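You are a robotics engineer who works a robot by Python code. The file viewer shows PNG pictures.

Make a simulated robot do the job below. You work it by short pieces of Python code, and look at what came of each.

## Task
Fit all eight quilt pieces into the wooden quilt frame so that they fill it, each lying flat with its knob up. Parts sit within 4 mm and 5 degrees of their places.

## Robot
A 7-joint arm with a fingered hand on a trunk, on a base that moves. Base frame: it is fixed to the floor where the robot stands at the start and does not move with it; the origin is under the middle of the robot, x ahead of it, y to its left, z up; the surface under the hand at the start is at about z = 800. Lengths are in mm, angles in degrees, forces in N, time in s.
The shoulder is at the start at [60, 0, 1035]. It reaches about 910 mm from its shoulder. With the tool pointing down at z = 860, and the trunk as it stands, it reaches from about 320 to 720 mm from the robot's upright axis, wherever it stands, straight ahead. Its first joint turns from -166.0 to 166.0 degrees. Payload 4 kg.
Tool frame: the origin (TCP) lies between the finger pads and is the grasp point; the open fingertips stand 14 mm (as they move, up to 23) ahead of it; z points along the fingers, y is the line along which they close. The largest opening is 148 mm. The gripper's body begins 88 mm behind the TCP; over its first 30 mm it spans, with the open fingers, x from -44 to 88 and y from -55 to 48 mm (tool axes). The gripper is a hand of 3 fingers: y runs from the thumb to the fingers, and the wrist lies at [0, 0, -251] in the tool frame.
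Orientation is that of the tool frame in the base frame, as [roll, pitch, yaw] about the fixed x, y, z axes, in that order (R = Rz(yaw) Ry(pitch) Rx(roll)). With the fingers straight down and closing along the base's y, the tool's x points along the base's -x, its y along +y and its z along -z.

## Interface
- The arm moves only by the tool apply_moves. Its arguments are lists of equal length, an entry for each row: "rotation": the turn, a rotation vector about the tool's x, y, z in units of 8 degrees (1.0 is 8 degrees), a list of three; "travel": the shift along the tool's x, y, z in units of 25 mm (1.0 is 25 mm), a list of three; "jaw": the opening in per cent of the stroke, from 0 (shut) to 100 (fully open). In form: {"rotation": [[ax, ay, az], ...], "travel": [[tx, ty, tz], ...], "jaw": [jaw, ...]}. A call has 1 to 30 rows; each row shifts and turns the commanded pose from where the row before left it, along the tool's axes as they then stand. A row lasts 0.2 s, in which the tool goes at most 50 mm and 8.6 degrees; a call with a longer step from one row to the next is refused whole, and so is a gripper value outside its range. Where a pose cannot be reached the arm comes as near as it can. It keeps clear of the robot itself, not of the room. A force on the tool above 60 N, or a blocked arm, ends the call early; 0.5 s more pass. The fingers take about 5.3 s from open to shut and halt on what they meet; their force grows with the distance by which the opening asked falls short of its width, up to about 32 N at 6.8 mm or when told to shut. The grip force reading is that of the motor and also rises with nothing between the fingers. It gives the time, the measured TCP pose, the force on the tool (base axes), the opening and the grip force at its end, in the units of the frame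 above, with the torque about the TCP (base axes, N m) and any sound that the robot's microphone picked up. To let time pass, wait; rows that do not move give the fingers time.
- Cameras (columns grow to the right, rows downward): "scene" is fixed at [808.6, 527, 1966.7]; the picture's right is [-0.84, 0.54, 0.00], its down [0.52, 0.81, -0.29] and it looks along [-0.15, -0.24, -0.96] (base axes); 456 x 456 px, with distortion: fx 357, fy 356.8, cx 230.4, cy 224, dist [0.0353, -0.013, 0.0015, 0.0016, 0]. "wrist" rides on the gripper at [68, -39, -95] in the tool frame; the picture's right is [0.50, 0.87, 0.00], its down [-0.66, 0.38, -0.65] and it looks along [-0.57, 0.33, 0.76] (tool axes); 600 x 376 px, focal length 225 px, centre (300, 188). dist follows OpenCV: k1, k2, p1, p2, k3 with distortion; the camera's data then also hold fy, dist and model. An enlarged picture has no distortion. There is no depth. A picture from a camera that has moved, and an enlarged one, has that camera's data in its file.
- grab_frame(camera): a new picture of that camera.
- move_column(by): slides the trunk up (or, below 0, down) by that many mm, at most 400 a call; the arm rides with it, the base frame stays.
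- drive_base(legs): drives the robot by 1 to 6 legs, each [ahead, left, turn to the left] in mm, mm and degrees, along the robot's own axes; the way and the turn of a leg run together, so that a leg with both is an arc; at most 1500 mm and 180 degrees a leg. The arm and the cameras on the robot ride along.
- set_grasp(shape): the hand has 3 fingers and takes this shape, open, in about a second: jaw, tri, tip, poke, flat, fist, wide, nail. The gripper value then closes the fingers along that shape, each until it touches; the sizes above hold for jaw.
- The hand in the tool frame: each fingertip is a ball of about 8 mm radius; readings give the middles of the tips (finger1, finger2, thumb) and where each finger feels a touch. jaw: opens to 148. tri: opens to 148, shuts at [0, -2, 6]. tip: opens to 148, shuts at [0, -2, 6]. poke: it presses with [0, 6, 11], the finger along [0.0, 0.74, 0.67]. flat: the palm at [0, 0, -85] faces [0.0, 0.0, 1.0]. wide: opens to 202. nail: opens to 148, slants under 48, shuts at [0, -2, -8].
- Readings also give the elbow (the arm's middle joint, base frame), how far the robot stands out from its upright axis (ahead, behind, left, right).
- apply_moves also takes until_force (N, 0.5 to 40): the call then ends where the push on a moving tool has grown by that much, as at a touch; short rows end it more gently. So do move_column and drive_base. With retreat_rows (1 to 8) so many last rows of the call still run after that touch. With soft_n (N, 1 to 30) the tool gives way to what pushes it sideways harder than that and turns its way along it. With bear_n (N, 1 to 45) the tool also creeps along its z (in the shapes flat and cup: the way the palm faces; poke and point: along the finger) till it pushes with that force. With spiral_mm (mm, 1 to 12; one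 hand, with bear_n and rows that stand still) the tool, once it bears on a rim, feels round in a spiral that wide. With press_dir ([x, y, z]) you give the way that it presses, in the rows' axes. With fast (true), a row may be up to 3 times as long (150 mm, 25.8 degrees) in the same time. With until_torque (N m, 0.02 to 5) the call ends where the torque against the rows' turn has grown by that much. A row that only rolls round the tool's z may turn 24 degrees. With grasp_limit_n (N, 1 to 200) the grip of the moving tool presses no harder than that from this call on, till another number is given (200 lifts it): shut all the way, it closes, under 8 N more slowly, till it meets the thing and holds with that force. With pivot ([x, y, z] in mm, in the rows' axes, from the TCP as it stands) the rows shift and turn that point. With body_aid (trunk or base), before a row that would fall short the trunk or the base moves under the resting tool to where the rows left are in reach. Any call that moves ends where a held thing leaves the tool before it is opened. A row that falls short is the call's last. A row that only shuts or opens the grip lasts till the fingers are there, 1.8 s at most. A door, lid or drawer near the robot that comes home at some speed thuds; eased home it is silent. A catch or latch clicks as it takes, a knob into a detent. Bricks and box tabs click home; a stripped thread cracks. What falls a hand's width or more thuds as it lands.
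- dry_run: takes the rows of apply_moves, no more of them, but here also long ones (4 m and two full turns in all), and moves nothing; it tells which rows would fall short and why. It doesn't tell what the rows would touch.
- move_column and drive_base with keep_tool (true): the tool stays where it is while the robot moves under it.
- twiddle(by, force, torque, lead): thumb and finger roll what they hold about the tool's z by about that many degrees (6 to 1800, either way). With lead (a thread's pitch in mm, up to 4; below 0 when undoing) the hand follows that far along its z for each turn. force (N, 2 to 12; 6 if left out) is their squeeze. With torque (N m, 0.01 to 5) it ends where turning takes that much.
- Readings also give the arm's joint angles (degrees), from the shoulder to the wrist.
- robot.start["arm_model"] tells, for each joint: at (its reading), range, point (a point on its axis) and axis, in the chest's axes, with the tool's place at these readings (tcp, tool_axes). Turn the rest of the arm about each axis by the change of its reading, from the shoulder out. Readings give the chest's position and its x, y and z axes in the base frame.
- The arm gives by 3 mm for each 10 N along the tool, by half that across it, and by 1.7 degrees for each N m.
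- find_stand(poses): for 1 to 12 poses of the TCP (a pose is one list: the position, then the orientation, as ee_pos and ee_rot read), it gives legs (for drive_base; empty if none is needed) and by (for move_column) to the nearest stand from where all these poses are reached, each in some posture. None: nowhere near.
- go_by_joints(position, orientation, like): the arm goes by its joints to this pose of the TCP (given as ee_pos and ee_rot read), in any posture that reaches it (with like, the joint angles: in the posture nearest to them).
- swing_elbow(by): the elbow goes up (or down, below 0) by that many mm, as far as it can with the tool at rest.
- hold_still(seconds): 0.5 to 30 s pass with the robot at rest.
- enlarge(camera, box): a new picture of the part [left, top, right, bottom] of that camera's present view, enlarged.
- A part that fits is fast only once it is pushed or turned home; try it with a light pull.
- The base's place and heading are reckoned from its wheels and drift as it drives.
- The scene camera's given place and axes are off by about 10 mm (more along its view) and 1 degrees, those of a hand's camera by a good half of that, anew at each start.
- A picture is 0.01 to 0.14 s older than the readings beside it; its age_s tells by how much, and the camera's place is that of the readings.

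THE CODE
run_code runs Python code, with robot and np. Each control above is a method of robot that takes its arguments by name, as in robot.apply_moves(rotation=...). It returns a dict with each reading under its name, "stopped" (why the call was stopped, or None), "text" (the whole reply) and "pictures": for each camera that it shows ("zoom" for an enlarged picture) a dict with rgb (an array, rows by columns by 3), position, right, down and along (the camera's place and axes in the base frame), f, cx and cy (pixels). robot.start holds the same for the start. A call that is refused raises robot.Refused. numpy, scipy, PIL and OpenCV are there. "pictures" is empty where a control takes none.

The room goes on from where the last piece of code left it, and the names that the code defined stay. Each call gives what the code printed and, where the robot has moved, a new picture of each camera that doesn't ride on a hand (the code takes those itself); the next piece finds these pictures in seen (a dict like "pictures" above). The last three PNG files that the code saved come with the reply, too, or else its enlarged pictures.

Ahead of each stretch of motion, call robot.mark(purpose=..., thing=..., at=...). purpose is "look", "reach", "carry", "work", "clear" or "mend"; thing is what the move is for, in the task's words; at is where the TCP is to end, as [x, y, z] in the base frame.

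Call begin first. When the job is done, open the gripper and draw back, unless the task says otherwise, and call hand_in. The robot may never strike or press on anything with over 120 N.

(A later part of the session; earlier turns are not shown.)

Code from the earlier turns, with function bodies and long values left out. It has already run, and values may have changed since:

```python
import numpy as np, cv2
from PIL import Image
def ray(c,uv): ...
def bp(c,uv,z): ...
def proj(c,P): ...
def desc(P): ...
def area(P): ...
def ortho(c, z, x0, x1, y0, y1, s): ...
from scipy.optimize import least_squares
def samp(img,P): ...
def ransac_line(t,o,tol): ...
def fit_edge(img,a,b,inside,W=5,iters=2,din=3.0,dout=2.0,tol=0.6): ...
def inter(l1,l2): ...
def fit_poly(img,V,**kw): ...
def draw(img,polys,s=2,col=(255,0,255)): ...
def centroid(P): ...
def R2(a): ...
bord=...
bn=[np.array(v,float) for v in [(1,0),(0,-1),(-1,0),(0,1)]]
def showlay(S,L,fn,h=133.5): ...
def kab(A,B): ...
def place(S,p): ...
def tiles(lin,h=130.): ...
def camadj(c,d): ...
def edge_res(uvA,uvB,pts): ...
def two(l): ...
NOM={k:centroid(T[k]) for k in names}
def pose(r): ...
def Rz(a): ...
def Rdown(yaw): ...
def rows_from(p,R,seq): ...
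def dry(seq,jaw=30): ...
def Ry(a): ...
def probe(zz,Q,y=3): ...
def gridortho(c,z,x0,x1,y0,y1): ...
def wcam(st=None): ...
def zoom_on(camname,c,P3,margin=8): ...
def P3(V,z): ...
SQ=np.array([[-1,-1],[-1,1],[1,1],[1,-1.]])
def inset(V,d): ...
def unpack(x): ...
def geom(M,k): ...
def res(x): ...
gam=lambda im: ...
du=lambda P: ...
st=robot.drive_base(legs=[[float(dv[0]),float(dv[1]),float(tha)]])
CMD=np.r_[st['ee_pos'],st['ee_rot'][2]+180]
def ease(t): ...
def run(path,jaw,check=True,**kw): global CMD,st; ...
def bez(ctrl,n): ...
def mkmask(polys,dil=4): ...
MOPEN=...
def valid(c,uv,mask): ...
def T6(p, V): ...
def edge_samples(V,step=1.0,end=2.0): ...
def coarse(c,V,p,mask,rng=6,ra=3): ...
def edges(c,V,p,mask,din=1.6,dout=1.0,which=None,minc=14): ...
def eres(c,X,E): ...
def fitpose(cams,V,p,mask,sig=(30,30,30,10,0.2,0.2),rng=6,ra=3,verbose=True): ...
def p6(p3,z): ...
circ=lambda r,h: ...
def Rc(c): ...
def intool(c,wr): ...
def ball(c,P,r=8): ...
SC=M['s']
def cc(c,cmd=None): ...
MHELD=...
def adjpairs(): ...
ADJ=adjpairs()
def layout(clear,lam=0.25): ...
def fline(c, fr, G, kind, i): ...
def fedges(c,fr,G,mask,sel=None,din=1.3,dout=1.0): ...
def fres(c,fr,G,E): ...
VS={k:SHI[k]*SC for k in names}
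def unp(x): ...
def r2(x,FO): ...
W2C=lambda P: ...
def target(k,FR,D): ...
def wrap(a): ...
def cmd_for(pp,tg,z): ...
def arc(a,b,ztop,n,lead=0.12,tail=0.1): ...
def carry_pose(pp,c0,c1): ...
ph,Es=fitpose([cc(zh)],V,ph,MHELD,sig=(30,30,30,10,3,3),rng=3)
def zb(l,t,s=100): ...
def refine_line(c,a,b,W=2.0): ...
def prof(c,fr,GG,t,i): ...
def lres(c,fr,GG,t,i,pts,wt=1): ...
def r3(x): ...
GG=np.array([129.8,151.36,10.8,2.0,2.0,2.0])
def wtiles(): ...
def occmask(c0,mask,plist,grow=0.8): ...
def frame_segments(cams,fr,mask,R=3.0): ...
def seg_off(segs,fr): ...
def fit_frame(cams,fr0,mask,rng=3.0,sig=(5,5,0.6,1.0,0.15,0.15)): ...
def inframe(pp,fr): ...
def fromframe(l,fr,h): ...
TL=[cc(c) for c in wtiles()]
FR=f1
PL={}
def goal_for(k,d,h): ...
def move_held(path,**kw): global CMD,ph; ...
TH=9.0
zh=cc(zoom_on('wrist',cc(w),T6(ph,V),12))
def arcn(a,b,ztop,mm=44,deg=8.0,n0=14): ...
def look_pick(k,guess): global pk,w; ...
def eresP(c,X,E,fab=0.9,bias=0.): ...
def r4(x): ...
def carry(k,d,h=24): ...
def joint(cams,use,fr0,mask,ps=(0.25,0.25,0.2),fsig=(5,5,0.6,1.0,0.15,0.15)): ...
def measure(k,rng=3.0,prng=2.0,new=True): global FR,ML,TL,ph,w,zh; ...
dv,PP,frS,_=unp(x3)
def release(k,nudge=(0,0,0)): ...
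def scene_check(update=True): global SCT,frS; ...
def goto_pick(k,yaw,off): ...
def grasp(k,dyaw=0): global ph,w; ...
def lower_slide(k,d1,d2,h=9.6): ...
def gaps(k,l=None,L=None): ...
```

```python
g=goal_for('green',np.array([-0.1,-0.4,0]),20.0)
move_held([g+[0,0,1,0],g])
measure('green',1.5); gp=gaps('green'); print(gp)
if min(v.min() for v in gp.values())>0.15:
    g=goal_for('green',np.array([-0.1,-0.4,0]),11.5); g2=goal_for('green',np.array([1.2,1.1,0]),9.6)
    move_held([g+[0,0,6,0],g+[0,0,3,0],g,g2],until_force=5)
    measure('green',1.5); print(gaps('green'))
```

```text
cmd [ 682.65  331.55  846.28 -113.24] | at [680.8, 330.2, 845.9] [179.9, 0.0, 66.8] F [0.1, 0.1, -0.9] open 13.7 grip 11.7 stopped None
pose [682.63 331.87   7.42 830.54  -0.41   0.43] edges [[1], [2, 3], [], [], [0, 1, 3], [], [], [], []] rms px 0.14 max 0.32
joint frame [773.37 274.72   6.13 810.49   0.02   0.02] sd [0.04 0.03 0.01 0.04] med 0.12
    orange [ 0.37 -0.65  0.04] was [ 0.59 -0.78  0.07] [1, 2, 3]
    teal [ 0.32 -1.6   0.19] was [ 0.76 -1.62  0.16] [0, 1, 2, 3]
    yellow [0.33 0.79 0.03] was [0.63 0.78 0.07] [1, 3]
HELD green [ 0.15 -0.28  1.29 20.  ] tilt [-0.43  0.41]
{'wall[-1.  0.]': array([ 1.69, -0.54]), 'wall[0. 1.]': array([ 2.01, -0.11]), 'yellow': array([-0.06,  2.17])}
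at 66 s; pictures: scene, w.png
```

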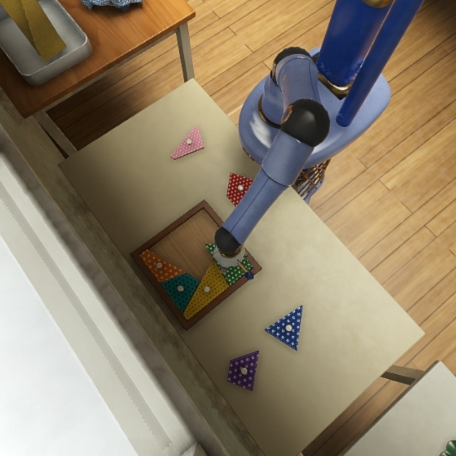

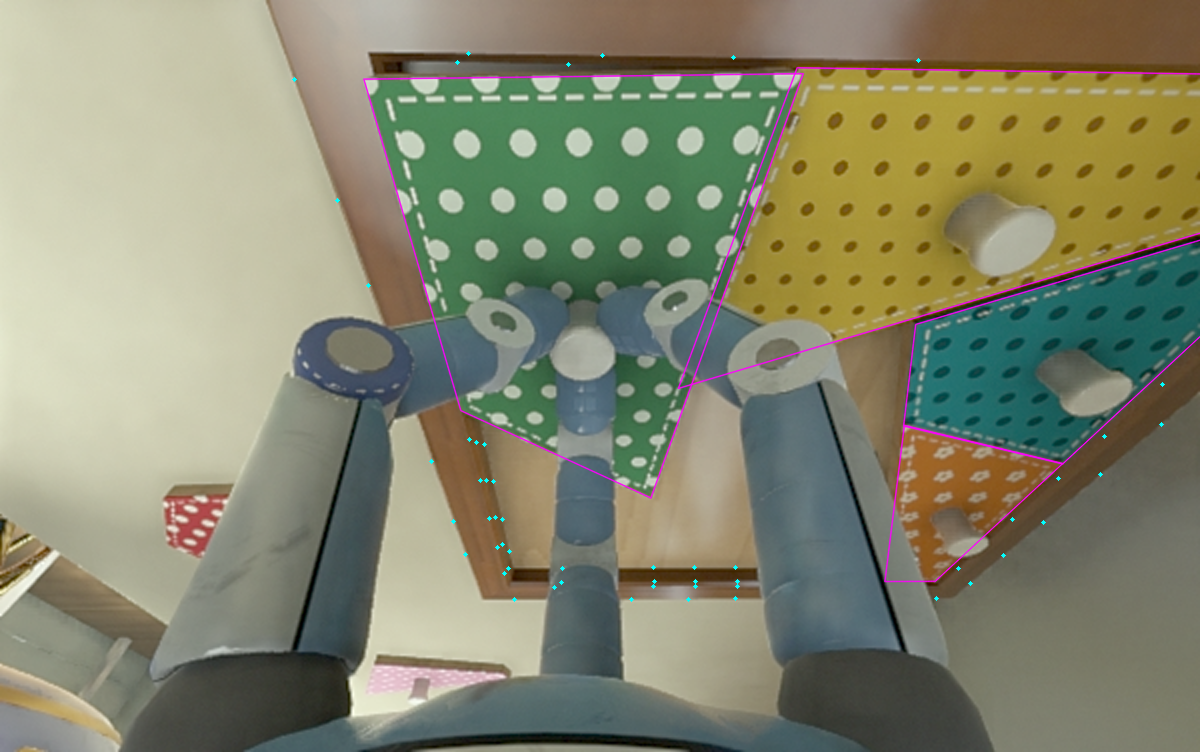

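```python
g=goal_for('green',np.array([0.0,-0.4,0]),19.0)
move_held([g+[0,0,0.6,0],g])
measure('green',1.5); gp=gaps('green'); print(gp)
if min(v.min() for v in gp.values())>0.1:
    g=goal_for('green',np.array([0,-0.4,0]),11.5); g2=goal_for('green',np.array([1.2,1.1,0]),9.6)
    move_held([g+[0,0,5,0],g+[0,0,2.5,0],g,g2],until_force=5)
    measure('green',1.5); print(gaps('green'))
```

```text
cmd [ 682.51  331.41  845.28 -114.53] | at [680.3, 331.0, 845.8] [-180.0, 0.0, 65.5] F [0.6, 0.3, -1.1] open 13.7 grip 12.0 stopped None
pose [682.49 331.77   6.13 829.6   -0.27   0.54] edges [[1], [2, 3], [], [], [0, 1, 3], [], [], [], []] rms px 0.14 max 0.25
joint frame [772.94 274.19   5.93 810.17   0.12   0.08] sd [0.04 0.02 0.02 0.04] med 0.11
    orange [ 0.37 -0.64  0.03] was [ 0.59 -0.78  0.07] [0, 1, 2, 3]
    teal [ 0.33 -1.62  0.15] was [ 0.76 -1.62  0.16] [0, 1, 2, 3]
    yellow [0.32 0.79 0.02] was [0.63 0.78 0.07] [1, 3]
HELD green [ 0.23 -0.13  0.19 19.17] tilt [-0.39  0.46]
{'wall[-1.  0.]': array([1.06, 0.72]), 'wall[0. 1.]': array([0.99, 0.68]), 'yellow': array([0.48, 0.78])}
cmd [ 683.33  332.76  835.71 -114.72] | at [682.3, 332.7, 836.2] [-180.0, 0.0, 65.4] F [-0.3, -0.1, -0.8] open 14.2 grip 11.9 stopped None
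pose [683.21 333.06   6.09 820.19  -0.04   0.94] edges [[1], [2, 3], [], [], [0, 1, 3], [], [], [], []] rms px 0.09 max 0.17
joint frame [773.16 274.74   6.21 810.1    0.07   0.08] sd [0.04 0.13 0.02 0.05] med 0.14
    orange [ 0.44 -0.64  0.01] was [ 0.59 -0.78  0.07] [0, 1, 2, 3]
    teal [ 0.39 -1.62  0.13] was [ 0.76 -1.62  0.16] [0, 1, 2, 3]
    yellow [ 0.46  0.83 -0.02] was [0.63 0.78 0.07] [1, 3]
HELD green [ 1.14  0.93 -0.13  9.89] tilt [-0.1   0.86]
{'wall[-1.  0.]': array([1.77, 1.99]), 'wall[0. 1.]': array([-0.32, -0.11]), 'yellow': array([-0.02, -0.22])}
at 68 s; pictures: scene, w.png
```

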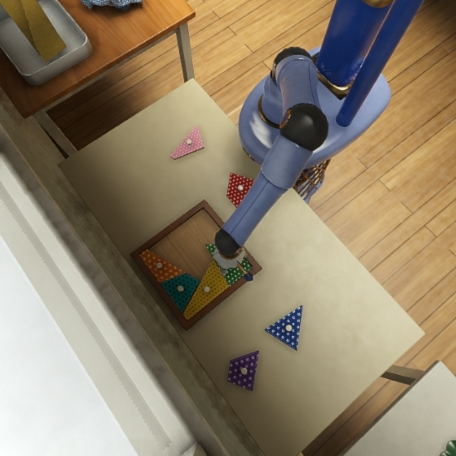

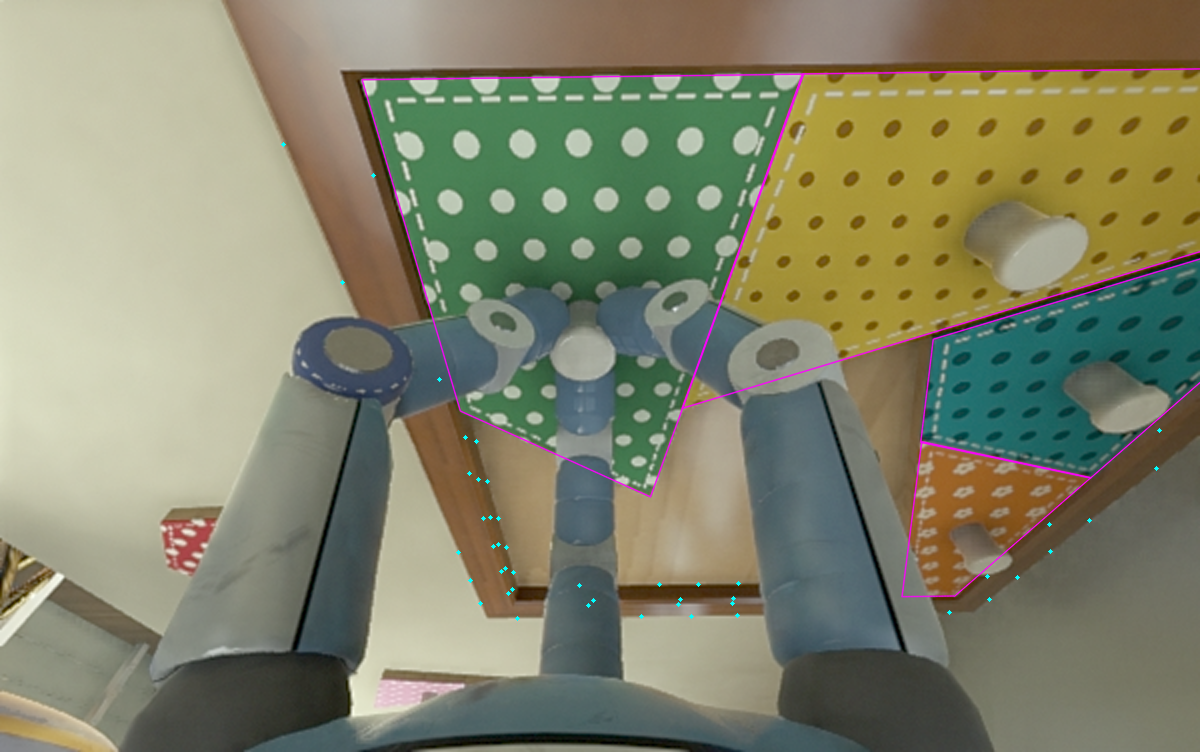

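```python
release('green',(0,0,-0.4))
run(bez([CMD,CMD+[0,0,30,0],np.r_[CMD[:2],905,CMD[3]+20]],6),28)
robot.mark(purpose='reach',thing='blue quilt piece',at=[642,602,825])
s0=st; st=robot.drive_base(legs=[[0,340,0]]); print(st['text'])
b0,b1=np.array(s0['robot x, y, heading']),np.array(st['robot x, y, heading'])
CMD=np.r_[b1[:2]+R2(b1[2]-b0[2])@(CMD[:2]-b0[:2]),CMD[2],CMD[3]+b1[2]-b0[2]]; print(CMD)
w=wcam(); c0=cc(w)
Image.fromarray(draw(gam(w['rgb']),[proj(c0,T6(np.r_[PP['blue'][:2]+[-2.5,4],PP['blue'][2],807.5,0,0],VS['blue']))-0.5,proj(c0,T6(FR,P3(SQ*GG[1],9)))-0.5])).save('w.png')
```

```text
cmd [ 683.33  332.76  837.81 -114.72] | at [682.2, 332.7, 839.9] [-180.0, 0.0, 65.4] F [0.4, 0.6, 0.1] open 43.1 grip 0.0 stopped None
cmd [683.33 332.76 905.   -94.72] | at [682.4, 331.2, 905.3] [179.9, -0.1, 85.3] F [0.1, 0.2, 0.4] open 43.1 grip 0.1 stopped None
time_s: 74.5
ee_pos: [649.3, 664.3, 905.7]
ee_rot: [179.9, 0.0, 85.2]
wrist_force: [0.7, -0.3, 0.2]
ft_torque: [-0.02, 0.0, -0.02]
opening: 43.1
gripper_force: 0.2
shape: jaw
fingertips: [[25.0, 14.3, 5.7], [-23.9, 13.3, 5.7], [0.0, -29.3, 4.9]]
joint angles: [-51.4, 45.2, -27.6, 96.0, 27.4, 45.5, 21.7]
elbow: [412.6, 573.8, 1359.1]
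trunk travel left (down, up): [-580.0, 10.0]
robot x, y, heading: [190.4, 359.1, 5.8]
stands out: [534.0, 328.0, 362.0, 319.0]
chest position: [194.3, 360.3, 1146.0]
chest axes: [[0.9953, 0.0965, -0.0001], [-0.0965, 0.9953, -0.0005], [0.0, 0.0005, 1.0]]
[647.16 667.35 905.   -94.52]
at 74 s; pictures: scene, w.png
```

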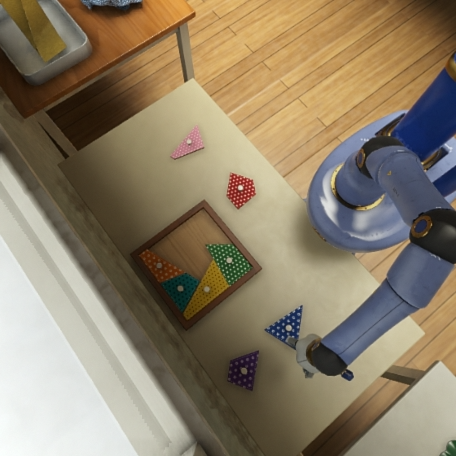

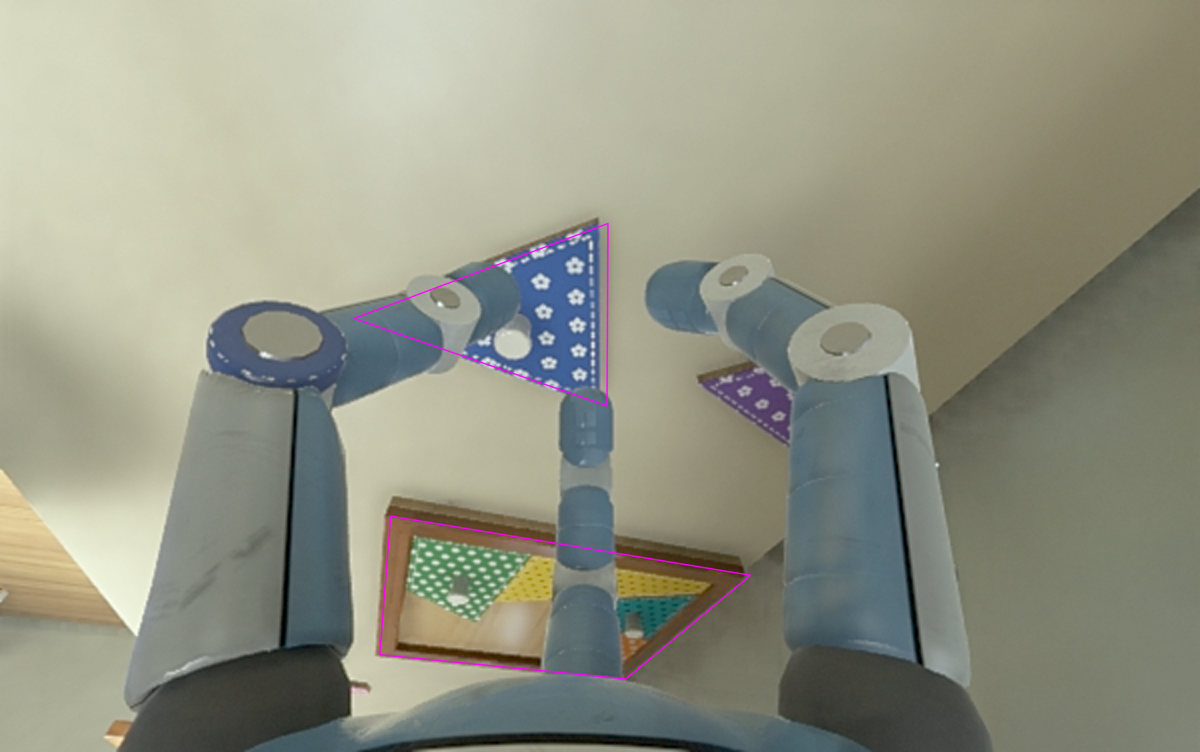

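```python
CMD=np.array([650.5,665.2,905,-94.85]); c0=cc(w)
scene_check()
gb=np.r_[PP['blue'][:2]+[-2.5,4],PP['blue'][2],807.5,0,0]
zb_=cc(zoom_on('wrist',c0,T6(gb,VS['blue']),14)); pb,_=fitpose([zb_],VS['blue'],gb,MOPEN,rng=7.5,sig=(30,30,30,2,.2,.2))
zf_=cc(zoom_on('wrist',c0,T6(FR,P3(SQ*GG[1],9)),10))
f0=FR+np.r_[pb[:2]-gb[:2],0,0,0,0]
f1,use=fit_frame([zf_],f0,occmask(c0,MOPEN,[(q,fromframe(PL[q],f0,TH)) for q in PL],0.3),4.0); print(FR,f0)
FR=np.r_[f1[:3],810.3,0,0]
goal=np.r_[pb[:2],865,-60]
run(bez([CMD,goal+[0,0,20,0],goal],8),28)
look_pick('blue',pb)
```

```text
frame [775.22 271.2    6.2  810.07  -0.22  -0.01] n 182 of 195 sides [52, 40, 50, 40] rms 0.26 sd [0.02 0.03 0.01 0.11 0.05 0.02]
joint frame [775.19 271.21   6.2  810.11  -0.19  -0.01] sd [0.02 0.03 0.01 0.07] med 0.13
    orange [ 0.59 -0.76  0.09] was [ 0.59 -0.78  0.07] [0, 1, 2, 3]
    teal [ 0.75 -1.63  0.17] was [ 0.76 -1.62  0.16] [0, 1, 2, 3]
    yellow [0.61 0.79 0.07] was [0.63 0.78 0.07] [0, 1, 2, 3]
    green [ 1.08  0.75 -0.08] was [ 1.14  0.93 -0.13] [0, 1, 2, 3]
pose [638.16 602.68 115.71 808.05  -0.04   0.03] edges [[0, 1, 2]] rms px 0.28 max 0.48
frame [771.94 271.23   6.17 810.88  -0.01  -0.04] n 58 of 67 sides [30, 2, 9, 17] rms 0.20 sd [0.05 0.35 0.03 0.1  0.03 0.06]
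[773.16 274.74   6.21 810.1    0.07   0.08] [770.37 276.07   6.21 810.1    0.07   0.08]
cmd [638.16 602.68 865.   -60.  ] | at [636.7, 601.7, 864.5] [180.0, 0.1, 119.7] F [-0.8, 0.3, 0.7] open 43.1 grip 0.1 stopped None
pose [640.56 598.12 115.58 807.23  -0.04   0.03] edges [[0, 1, 2]] rms px 0.08 max 0.10
guess [638.16 602.68 115.71 808.05  -0.04   0.03]
at 76 s; pictures: scene, s.png, a.png
```

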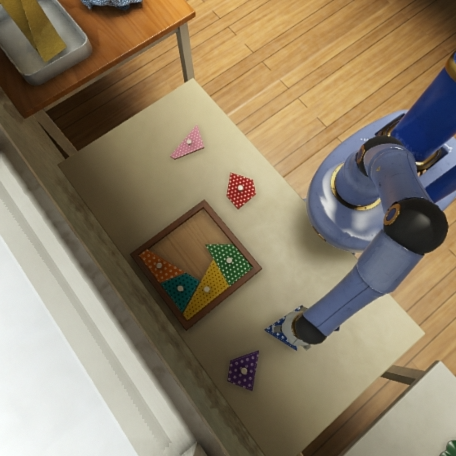

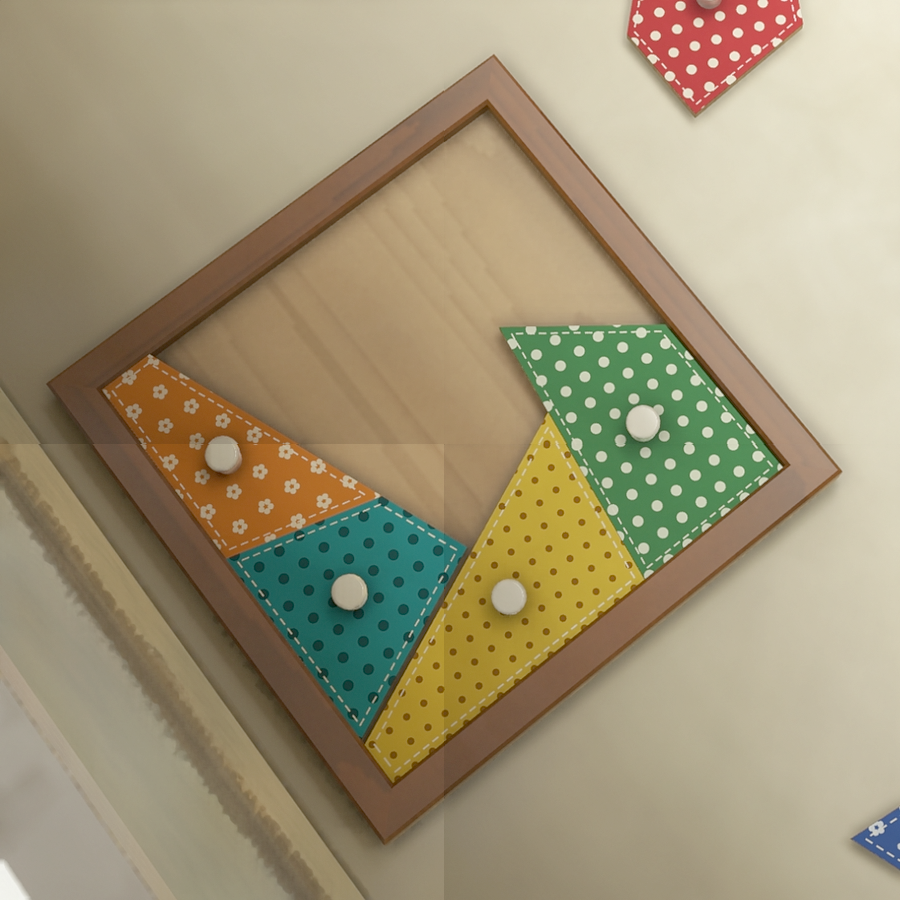

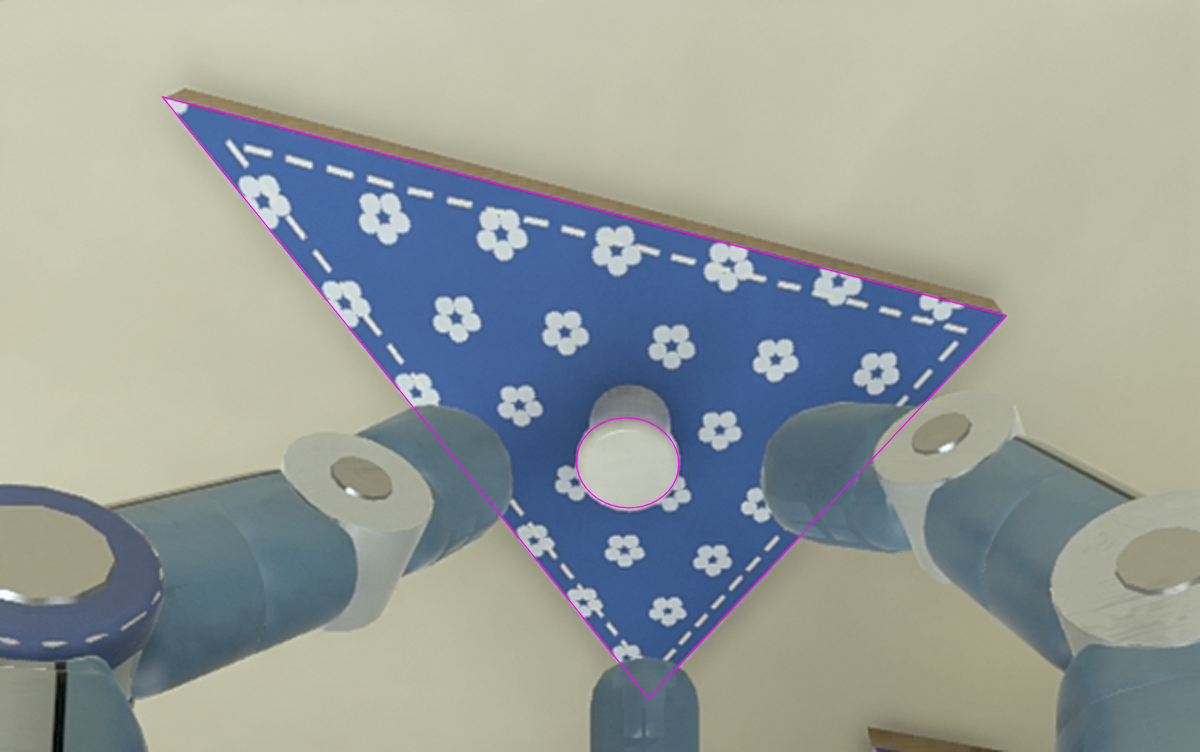

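```python
FR[:2]=[772.1,271.5]
grasp('blue')
carry('blue',[-2.5,1.8])
measure('blue',4.0); print(gaps('blue'))
```

```text
cmd [641.08 597.9  825.03 -60.  ] | at [640.0, 596.8, 826.5] [180.0, 0.1, 119.7] F [-1.0, -0.2, -0.2] open 11.0 grip 8.5 stopped None
[[7.3, 4.4, 5.1], [-6.9, 4.4, 5.3], [0.8, -7.4, 3.7]] [[10.7, 5.8, 6.4], [-11.6, 6.9, 5.4], [0.0, -12.4, 6.8]]
pose [641.77 597.09 116.68 808.86  -0.54  -1.58] edges [[0, 1, 2]] rms px 0.05 max 0.09
rel [  0.69  -0.82 -16.18]
cmd [ 822.51  192.94  850.48 -170.51] | at [821.7, 189.6, 851.7] [179.8, -0.3, 9.6] F [-0.6, -0.6, -0.5] open 11.6 grip 12.1 stopped None
pose [821.53 192.27   9.26 834.59  -1.09   1.67] edges [[0, 2], [0], [], [], [1, 2], [], [], [], []] rms px 0.14 max 0.41
joint frame [773.47 270.38   6.03 810.34   0.09   0.19] sd [0.42 0.1  0.04 0.12] med 0.18
    orange [-0.35 -0.97  0.09] was [ 0.59 -0.76  0.09] [0, 1, 2, 3]
    teal [-0.27 -1.68  0.25] was [ 0.75 -1.63  0.17] [1, 2]
    yellow [-0.08  0.63  0.17] was [0.61 0.79 0.07] [0, 3]
    green [ 0.74  0.6  -0.14] was [ 1.08  0.75 -0.08] [0, 1, 3]
HELD blue [-3.63  2.9   3.23 24.53] tilt [-1.18  1.47]
{'wall[ 0. -1.]': array([6.72, 0.32]), 'orange': array([-0.89,  6.72])}
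at 85 s; pictures: scene, a.png, w.png
```

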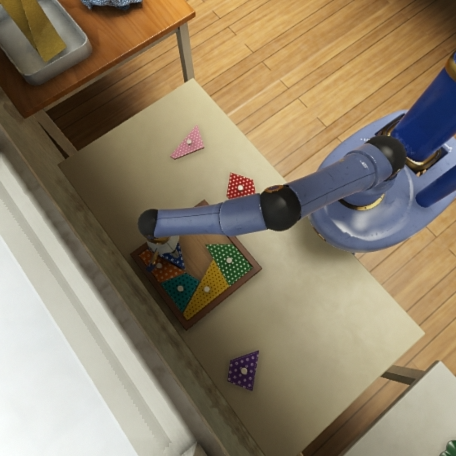

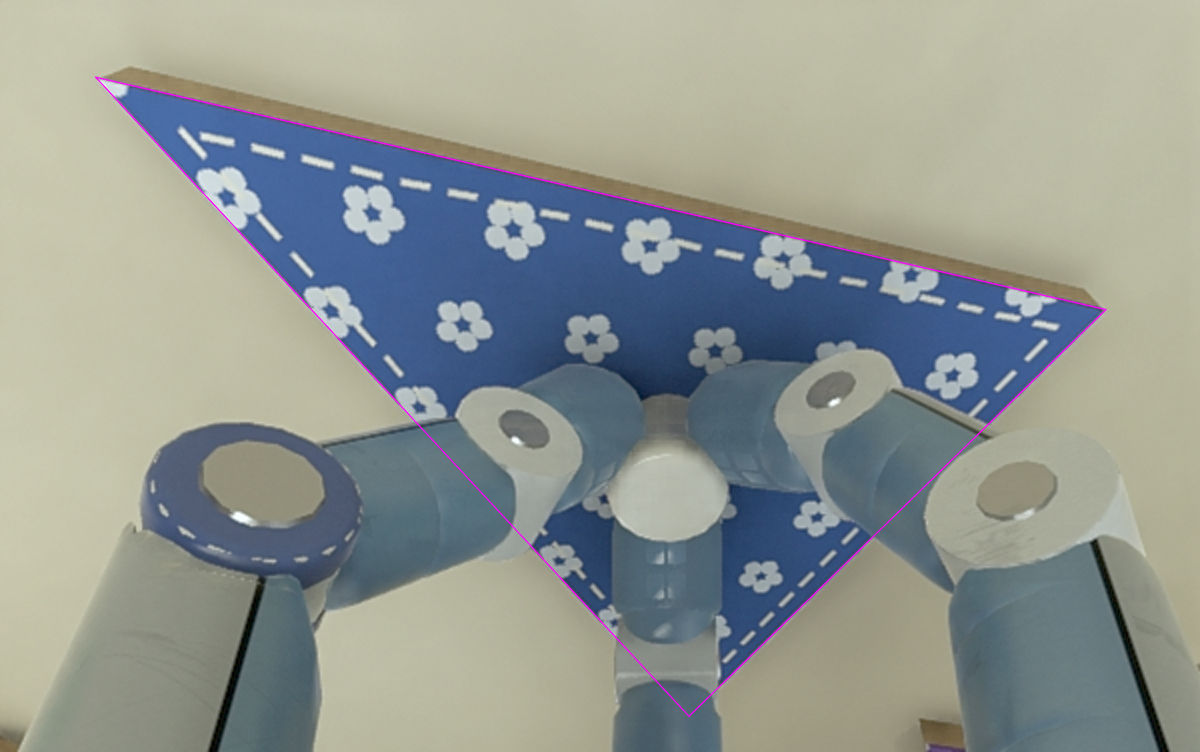

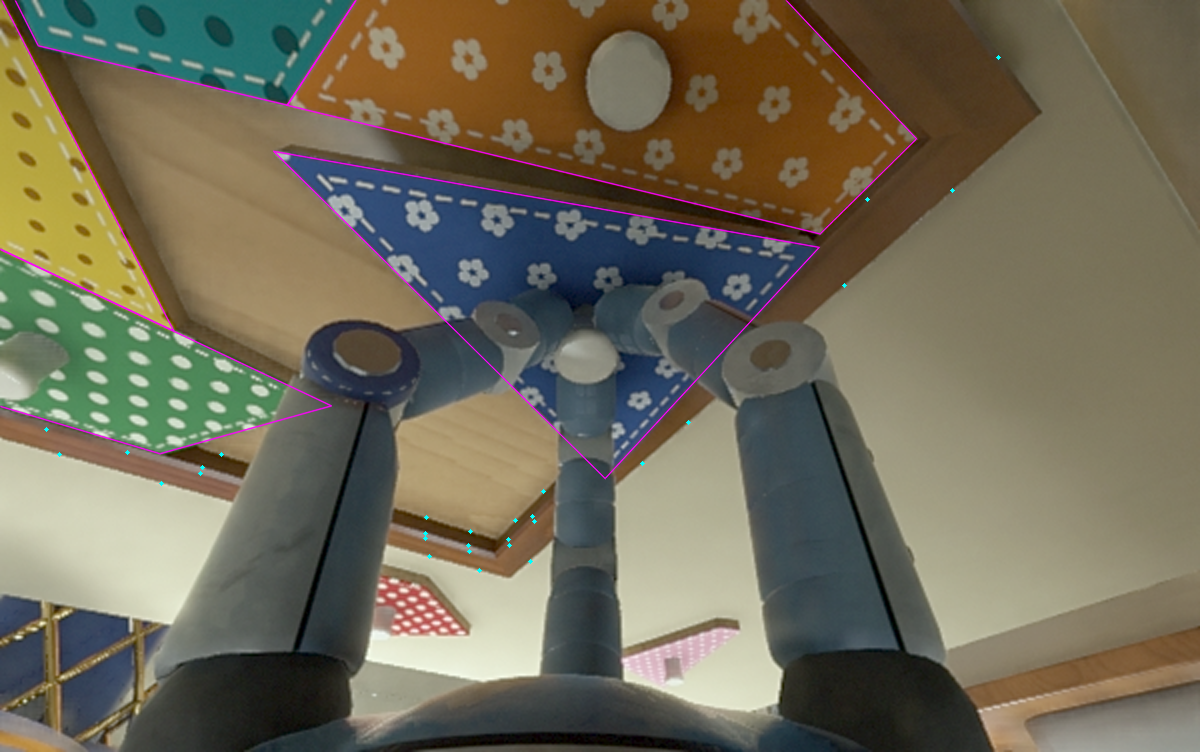

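```python
def anchor(ns):
    global FR,ML
    d=np.mean([ML[q][:2]-PL[q][:2] for q in ns],0); FR[:2]+=R2(FR[2])@d
    ML={q:ML[q]-[d[0],d[1],0] for q in ML}; print('anchor',d)
anchor(['orange','teal'])
lower_slide('blue',[-2.2,1.6,0],[1.8,-1.2,0],9.7); print(gaps('blue'))
```

```text
anchor [-0.98 -0.13]
cmd [ 827.36  189.17  835.62 -173.74] | at [825.8, 188.6, 836.6] [179.9, 0.0, 6.2] F [-2.0, 1.7, -0.2] open 12.1 grip 11.8 stopped None
pose [826.7  188.52   6.05 820.11   0.1    1.77] edges [[0, 2], [0], [], [], [1, 2], [], [], [], []] rms px 0.07 max 0.14
joint frame [772.09 269.14   6.05 809.28   0.11   0.17] sd [0.13 0.06 0.03 0.06] med 0.14
    orange [ 1.92 -0.57 -0.1 ] was [ 0.59 -0.76  0.09] [0, 2, 3]
    teal [ 1.46 -0.89  0.21] was [ 0.75 -1.63  0.17] [1, 2]
    yellow [0.88 1.42 0.1 ] was [0.61 0.79 0.07] [0, 3]
    green [1.47 1.1  0.03] was [ 1.08  0.75 -0.08] [0, 1, 3]
HELD blue [ 2.64 -0.34 -0.01 11.15] tilt [-0.01  1.59]
{'wall[ 0. -1.]': array([0.36, 0.38]), 'orange': array([-0.27, -0.05])}
at 87 s; pictures: scene, w.png
```

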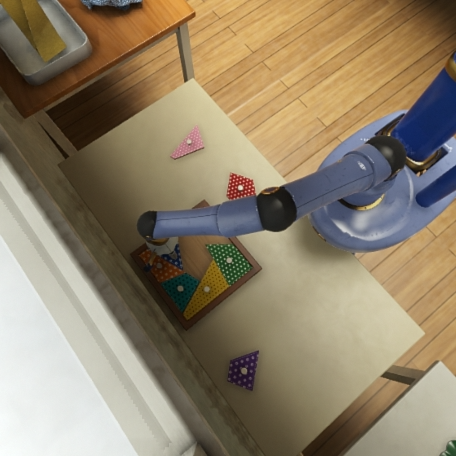

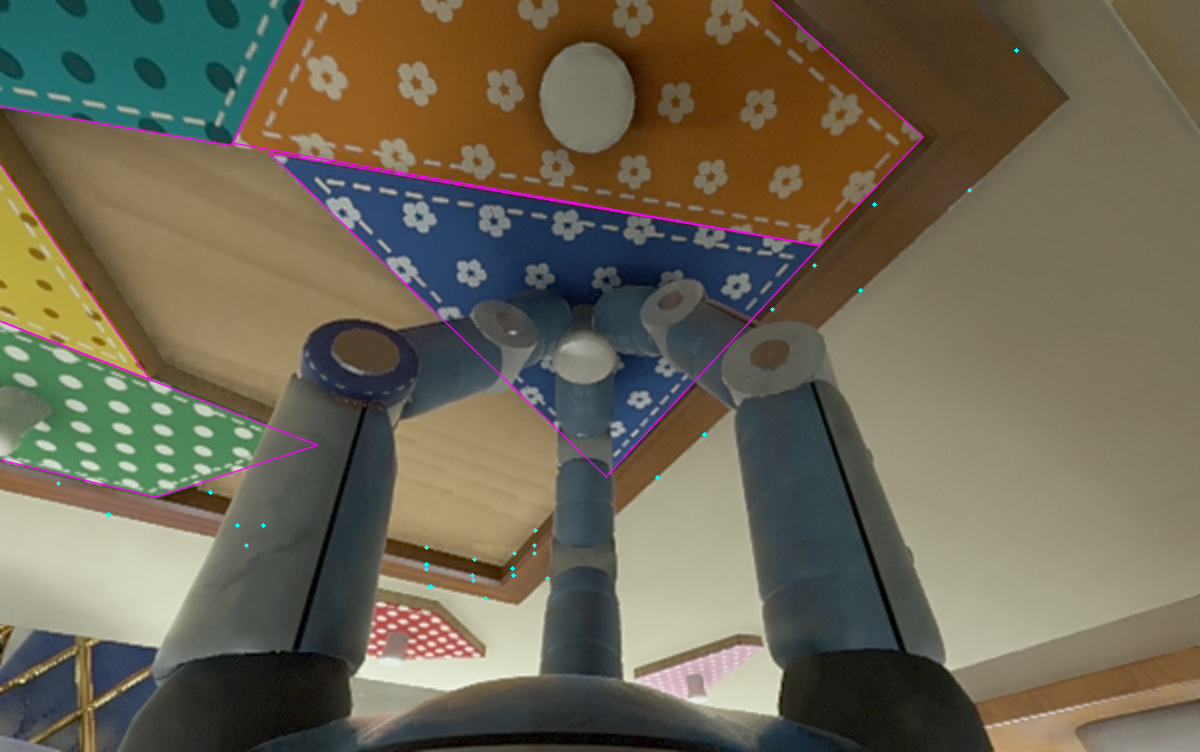

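```python
def rigid(cams,fr0,mask):
    fr=fr0.copy()
    for it in range(4):
        Es={q:[edges(c,VS[q],fromframe(PL[q],fr,TH),mask,*((2,1.8) if it<2 else (1.2,0.6))) for c in cams] for q in PL}
        f_=least_squares(lambda x:np.r_[np.concatenate([eres(c,T6(fromframe(PL[q],x,TH),VS[q]),E) for q in PL for c,E in zip(cams,Es[q]) if E])/0.4,(x-np.r_[fr0[:4],0,0])/[5,5,1,2,.15,.15]],fr,loss='soft_l1'); fr=f_.x
    print('rigid',fr,'med %.2f'%(np.median(np.abs(f_.fun[:-6]))*.4)); return fr
def measure(k,rng=3.0,prng=2.0,new=True):
    global w,ph,FR,TL,ML,zh
    if new:
        w=wcam(); TL=[cc(c) for c in wtiles()]; zh=cc(zoom_on('wrist',cc(w),T6(ph,VS[k]),12))
    c0=cc(w)
    ph,Es=fitpose([zh],VS[k],ph,MHELD,sig=(3,3,3,1,2,2),rng=prng,ra=4.5,verbose=False)
    ph,Es=fitpose(TL,VS[k],ph,MHELD,sig=(3,3,3,1,2,2),rng=0)
    mk=lambda:occmask(c0,MHELD,[(k,ph)]+[(q,fromframe(PL[q],FR,TH)) for q in PL],0.3); m1=occmask(c0,MHELD,[(k,ph)])
    if rng>2: FR,use=fit_frame(TL,FR,mk(),rng)
    FR=rigid(TL,FR,m1); use=[]
    for s in frame_segments(TL,FR,mk(),0.5):
        g=np.where(np.abs(s['s'])<1.5,s['g'],0); j=g.argmax()
        if g[j]>0.35 and g[j]>=s['g'][max(j-4,0):j+5].max(): use.append(s)
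    FR,ML=joint(TL,use,FR,m1,ps=(.12,.12,.1))
    pl=[(q,fromframe(ML[q],FR,TH)) for q in PL]
    print('HELD',k,inframe(ph,FR)-np.r_[NOM[k]*SC,0,0],'tilt',ph[4:]-FR[4:])
    dn=lambda X:np.vstack([a+(b-a)*np.linspace(0,1,20)[:,None] for a,b in zip(X,np.roll(X,-1,0))])
    pf=lambda X:proj(c0,X[(X-c0['position'])@c0['along']>15])-0.5
    im=draw(gam(w['rgb']),[pf(dn(T6(ph,VS[k])))]+[u for u in [pf(dn(T6(pp,VS[q]))) for q,pp in pl] if len(u)>2])
    for s_ in use:
        u=proj(c0,T6(FR,s_['loc'][None]))[0]*2; cv2.circle(im,(int(u[0]),int(u[1])),2,(0,255,255),-1)
    Image.fromarray(im).save('w.png')
measure('blue',1,new=False)
release('blue',(-0.2,0.2,-0.4))
goto_pick('red',-155,np.array([-3,-1.]))
scene_check()
```

```text
pose [826.78 188.29   5.88 820.09   0.5    2.06] edges [[0, 2], [0], [], [], [1, 2], [], [], [], []] rms px 0.07 max 0.16
rigid [773.08 269.62   6.09 809.72   0.11   0.13] med 0.14
joint frame [773.1  269.63   6.11 809.77   0.08   0.15] sd [0.06 0.04 0.02 0.04] med 0.11
    orange [ 0.47 -0.8   0.15] was [ 0.59 -0.76  0.09] [0, 2, 3]
    teal [ 0.74 -1.6   0.18] was [ 0.75 -1.63  0.17] [1, 2]
    yellow [0.6  0.76 0.07] was [0.61 0.79 0.07] [0, 3]
    green [ 1.21  0.74 -0.04] was [ 1.08  0.75 -0.08] [0, 1, 3]
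HELD blue [ 1.57 -0.99 -0.23 10.58] tilt [0.42 1.91]
cmd [ 827.14  189.34  837.72 -173.74] | at [825.8, 188.7, 838.1] [179.9, 0.0, 6.2] F [0.0, 0.2, 0.4] open 42.4 grip 0.0 stopped None
cmd [ 513.86  135.31  865.   -155.  ] | at [513.8, 134.1, 864.0] [179.9, -0.3, 24.9] F [-0.1, 0.7, 0.2] open 42.4 grip 0.0 stopped None
pose [512.72 134.71 -14.48 807.86   0.02  -0.01] edges [[0, 2, 3, 4]] rms px 0.06 max 0.10
guess [513.86 135.31 -14.41 807.     0.     0.  ]
frame [775.21 271.2    6.21 810.05  -0.2   -0.01] n 180 of 195 sides [50, 40, 50, 40] rms 0.28 sd [0.02 0.03 0.01 0.1  0.05 0.02]
joint frame [775.18 271.19   6.21 810.09  -0.19  -0.01] sd [0.02 0.03 0.01 0.06] med 0.11
    orange [ 0.58 -0.76  0.08] was [ 0.59 -0.76  0.09] [0, 1, 2, 3]
    teal [ 0.74 -1.57  0.14] was [ 0.75 -1.63  0.17] [0, 1, 2, 3]
    yellow [0.62 0.8  0.07] was [0.61 0.79 0.07] [0, 1, 2, 3]
    green [ 1.09  0.76 -0.07] was [ 1.08  0.75 -0.08] [0, 1, 2, 3]
    blue [ 1.35 -0.92  0.11] was [ 1.37 -0.79 -0.23] [0, 1, 2]
at 92 s; pictures: scene, w.png, a.png, s.png
```

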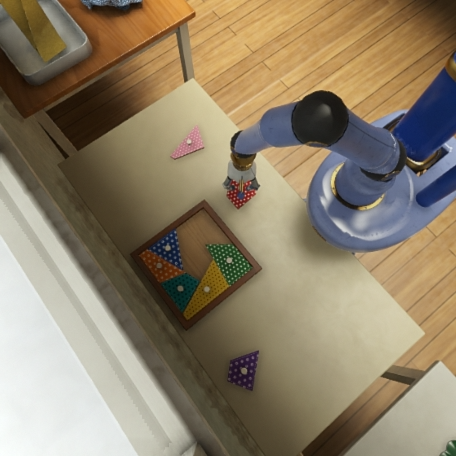

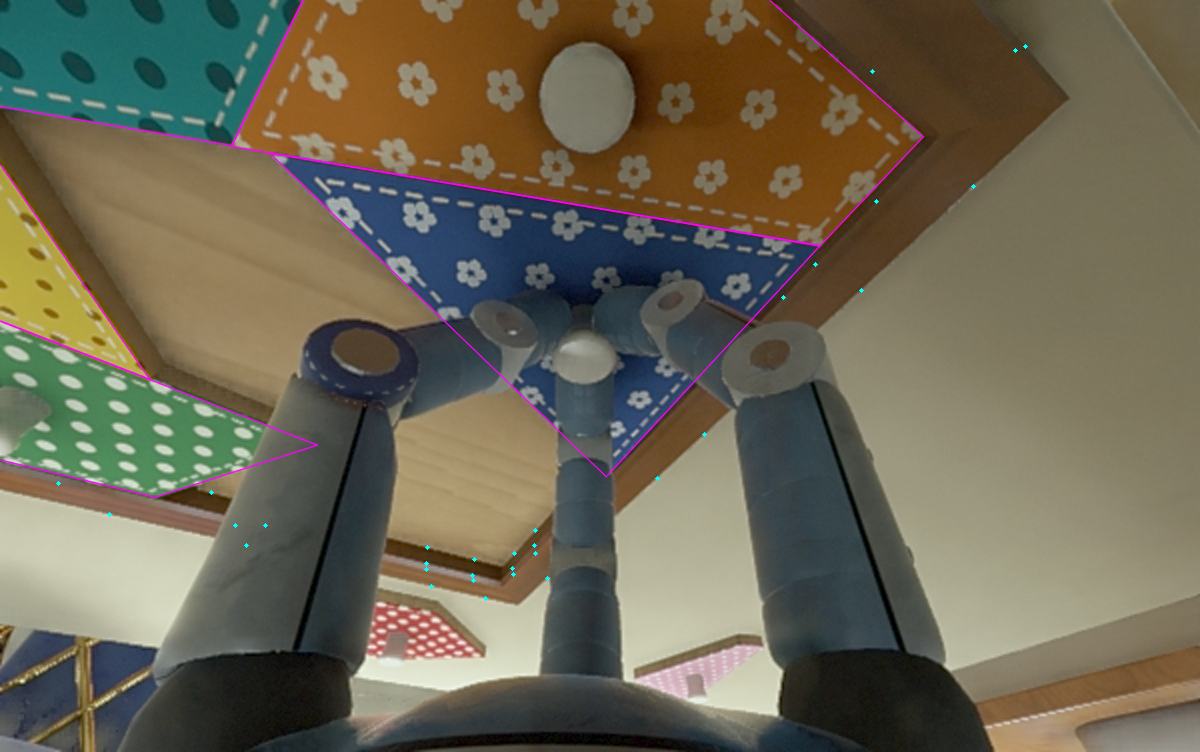

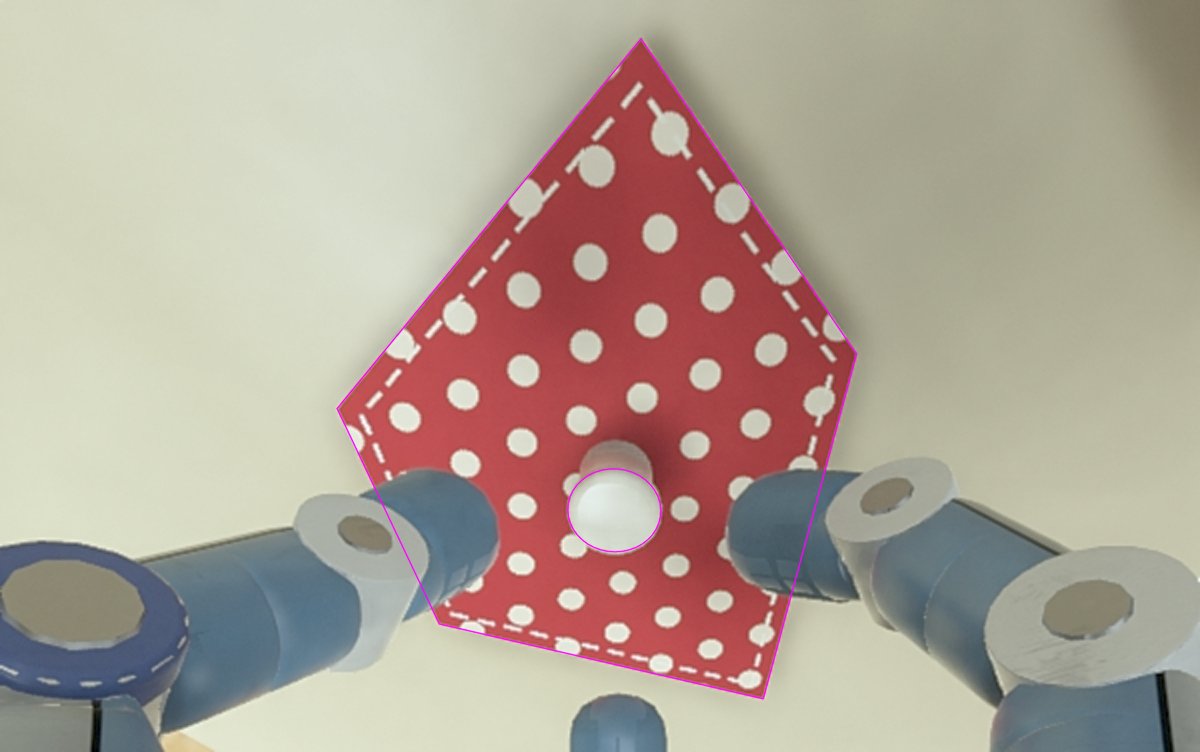

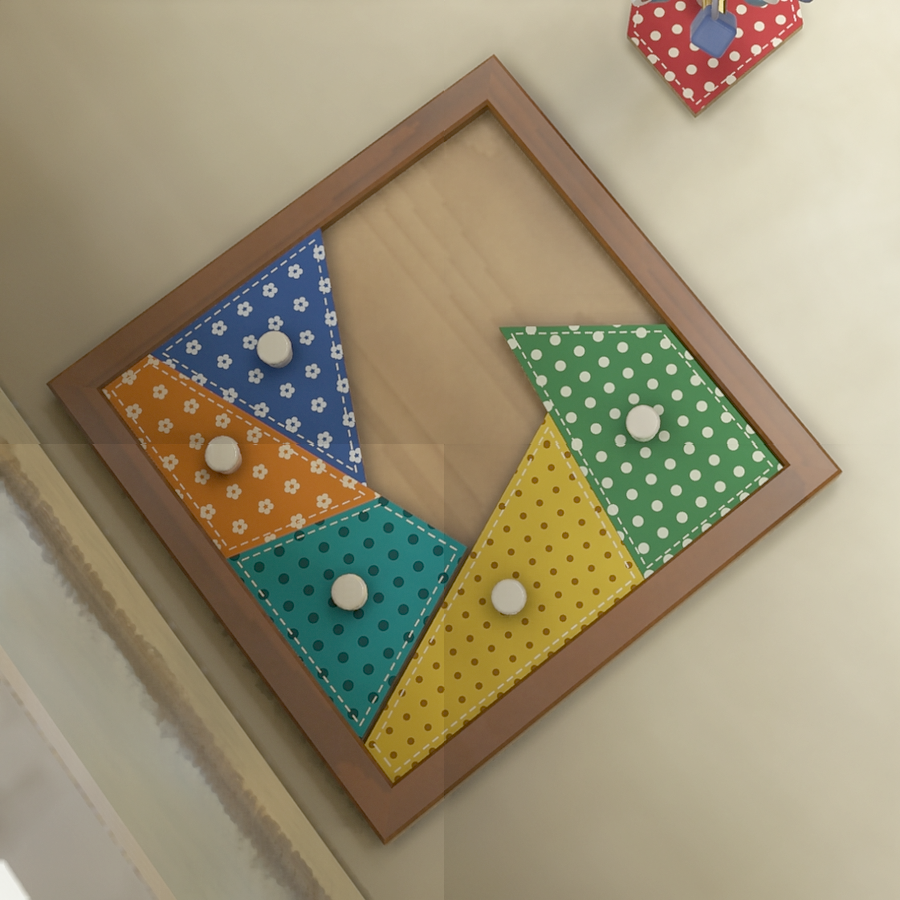

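```python
def best(k,L,R=3):
    gs=np.arange(-R,R+.01,0.1)
    return max(((min(v.min() for v in gaps(k,np.r_[NOM[k]*SC+[x,y],0],L).values()),x,y) for x in gs for y in gs))
b=best('red',PL); print(b,gaps('red',np.r_[NOM['red']*SC+b[1:],0],PL))
FR=np.array([772.6,270.3,6.15,810.2,0,0])
grasp('red')
carry('red',[b[1],b[2],-0.5],23)
measure('red',4.0); print(gaps('red'))
```

```text
(np.float64(0.6252147390306112), np.float64(0.7000000000000033), np.float64(-1.799999999999999)) {'green': array([0.63, 0.69]), 'blue': array([0.8 , 0.63]), 'orange': array([0.75, 0.74]), 'teal': array([0.75, 0.63]), 'yellow': array([3.  , 2.91])}
cmd [ 512.46  134.21  825.66 -155.  ] | at [510.6, 133.3, 826.0] [180.0, -0.3, 24.8] F [-0.1, 0.5, -0.1] open 11.7 grip 12.4 stopped None
[[7.8, 4.3, 4.7], [-5.3, 2.3, 5.1], [-0.8, -7.8, 4.3]] [[11.9, 6.5, 5.5], [-9.8, 5.1, 5.2], [0.3, -12.3, 5.5]]
pose [513.52 134.68 -15.43 809.7    1.29   0.59] edges [[0, 2, 3, 4]] rms px 0.12 max 0.22
rel [  1.06   0.48 -15.96]
cmd [ 769.7   262.85  849.16 -133.92] | at [768.8, 260.1, 851.0] [179.9, 0.1, 46.1] F [1.0, 0.2, -0.3] open 11.8 grip 12.0 stopped None
pose [770.62 263.76   6.07 833.44   0.98   1.17] edges [[], [2, 3], [], [], [0, 4], [], [], [], []] rms px 0.03 max 0.04
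frame [772.69 270.46   6.13 810.     0.12  -0.06] n 37 of 38 sides [13, 0, 9, 15] rms 0.17 sd [0.07 0.09 0.02 0.02 0.02 0.03]
rigid [772.67 270.48   6.13 809.82   0.05  -0.04] med 0.19
joint frame [772.73 270.51   6.14 809.96   0.1   -0.03] sd [0.05 0.06 0.02 0.02] med 0.09
    orange [ 0.5  -0.78  0.11] was [ 0.58 -0.76  0.08] [0, 1, 2, 3]
    teal [ 0.54 -1.51  0.08] was [ 0.74 -1.57  0.14] [0, 1]
    yellow [0.64 0.83 0.  ] was [0.62 0.8  0.07] [0, 3]
    green [ 1.24  0.78 -0.05] was [ 1.09  0.76 -0.07] [0, 1, 3]
    blue [ 1.29 -0.84  0.1 ] was [ 1.35 -0.92  0.11] [0, 1]
HELD red [ 0.68 -1.88 -0.07 23.49] tilt [0.88 1.2 ]
{'green': array([0.49, 0.48]), 'blue': array([0.78, 0.51]), 'orange': array([0.7 , 0.67]), 'teal': array([0.63, 0.48]), 'yellow': array([3.17, 3.06])}
at 99 s; pictures: scene, a.png, w.png
```

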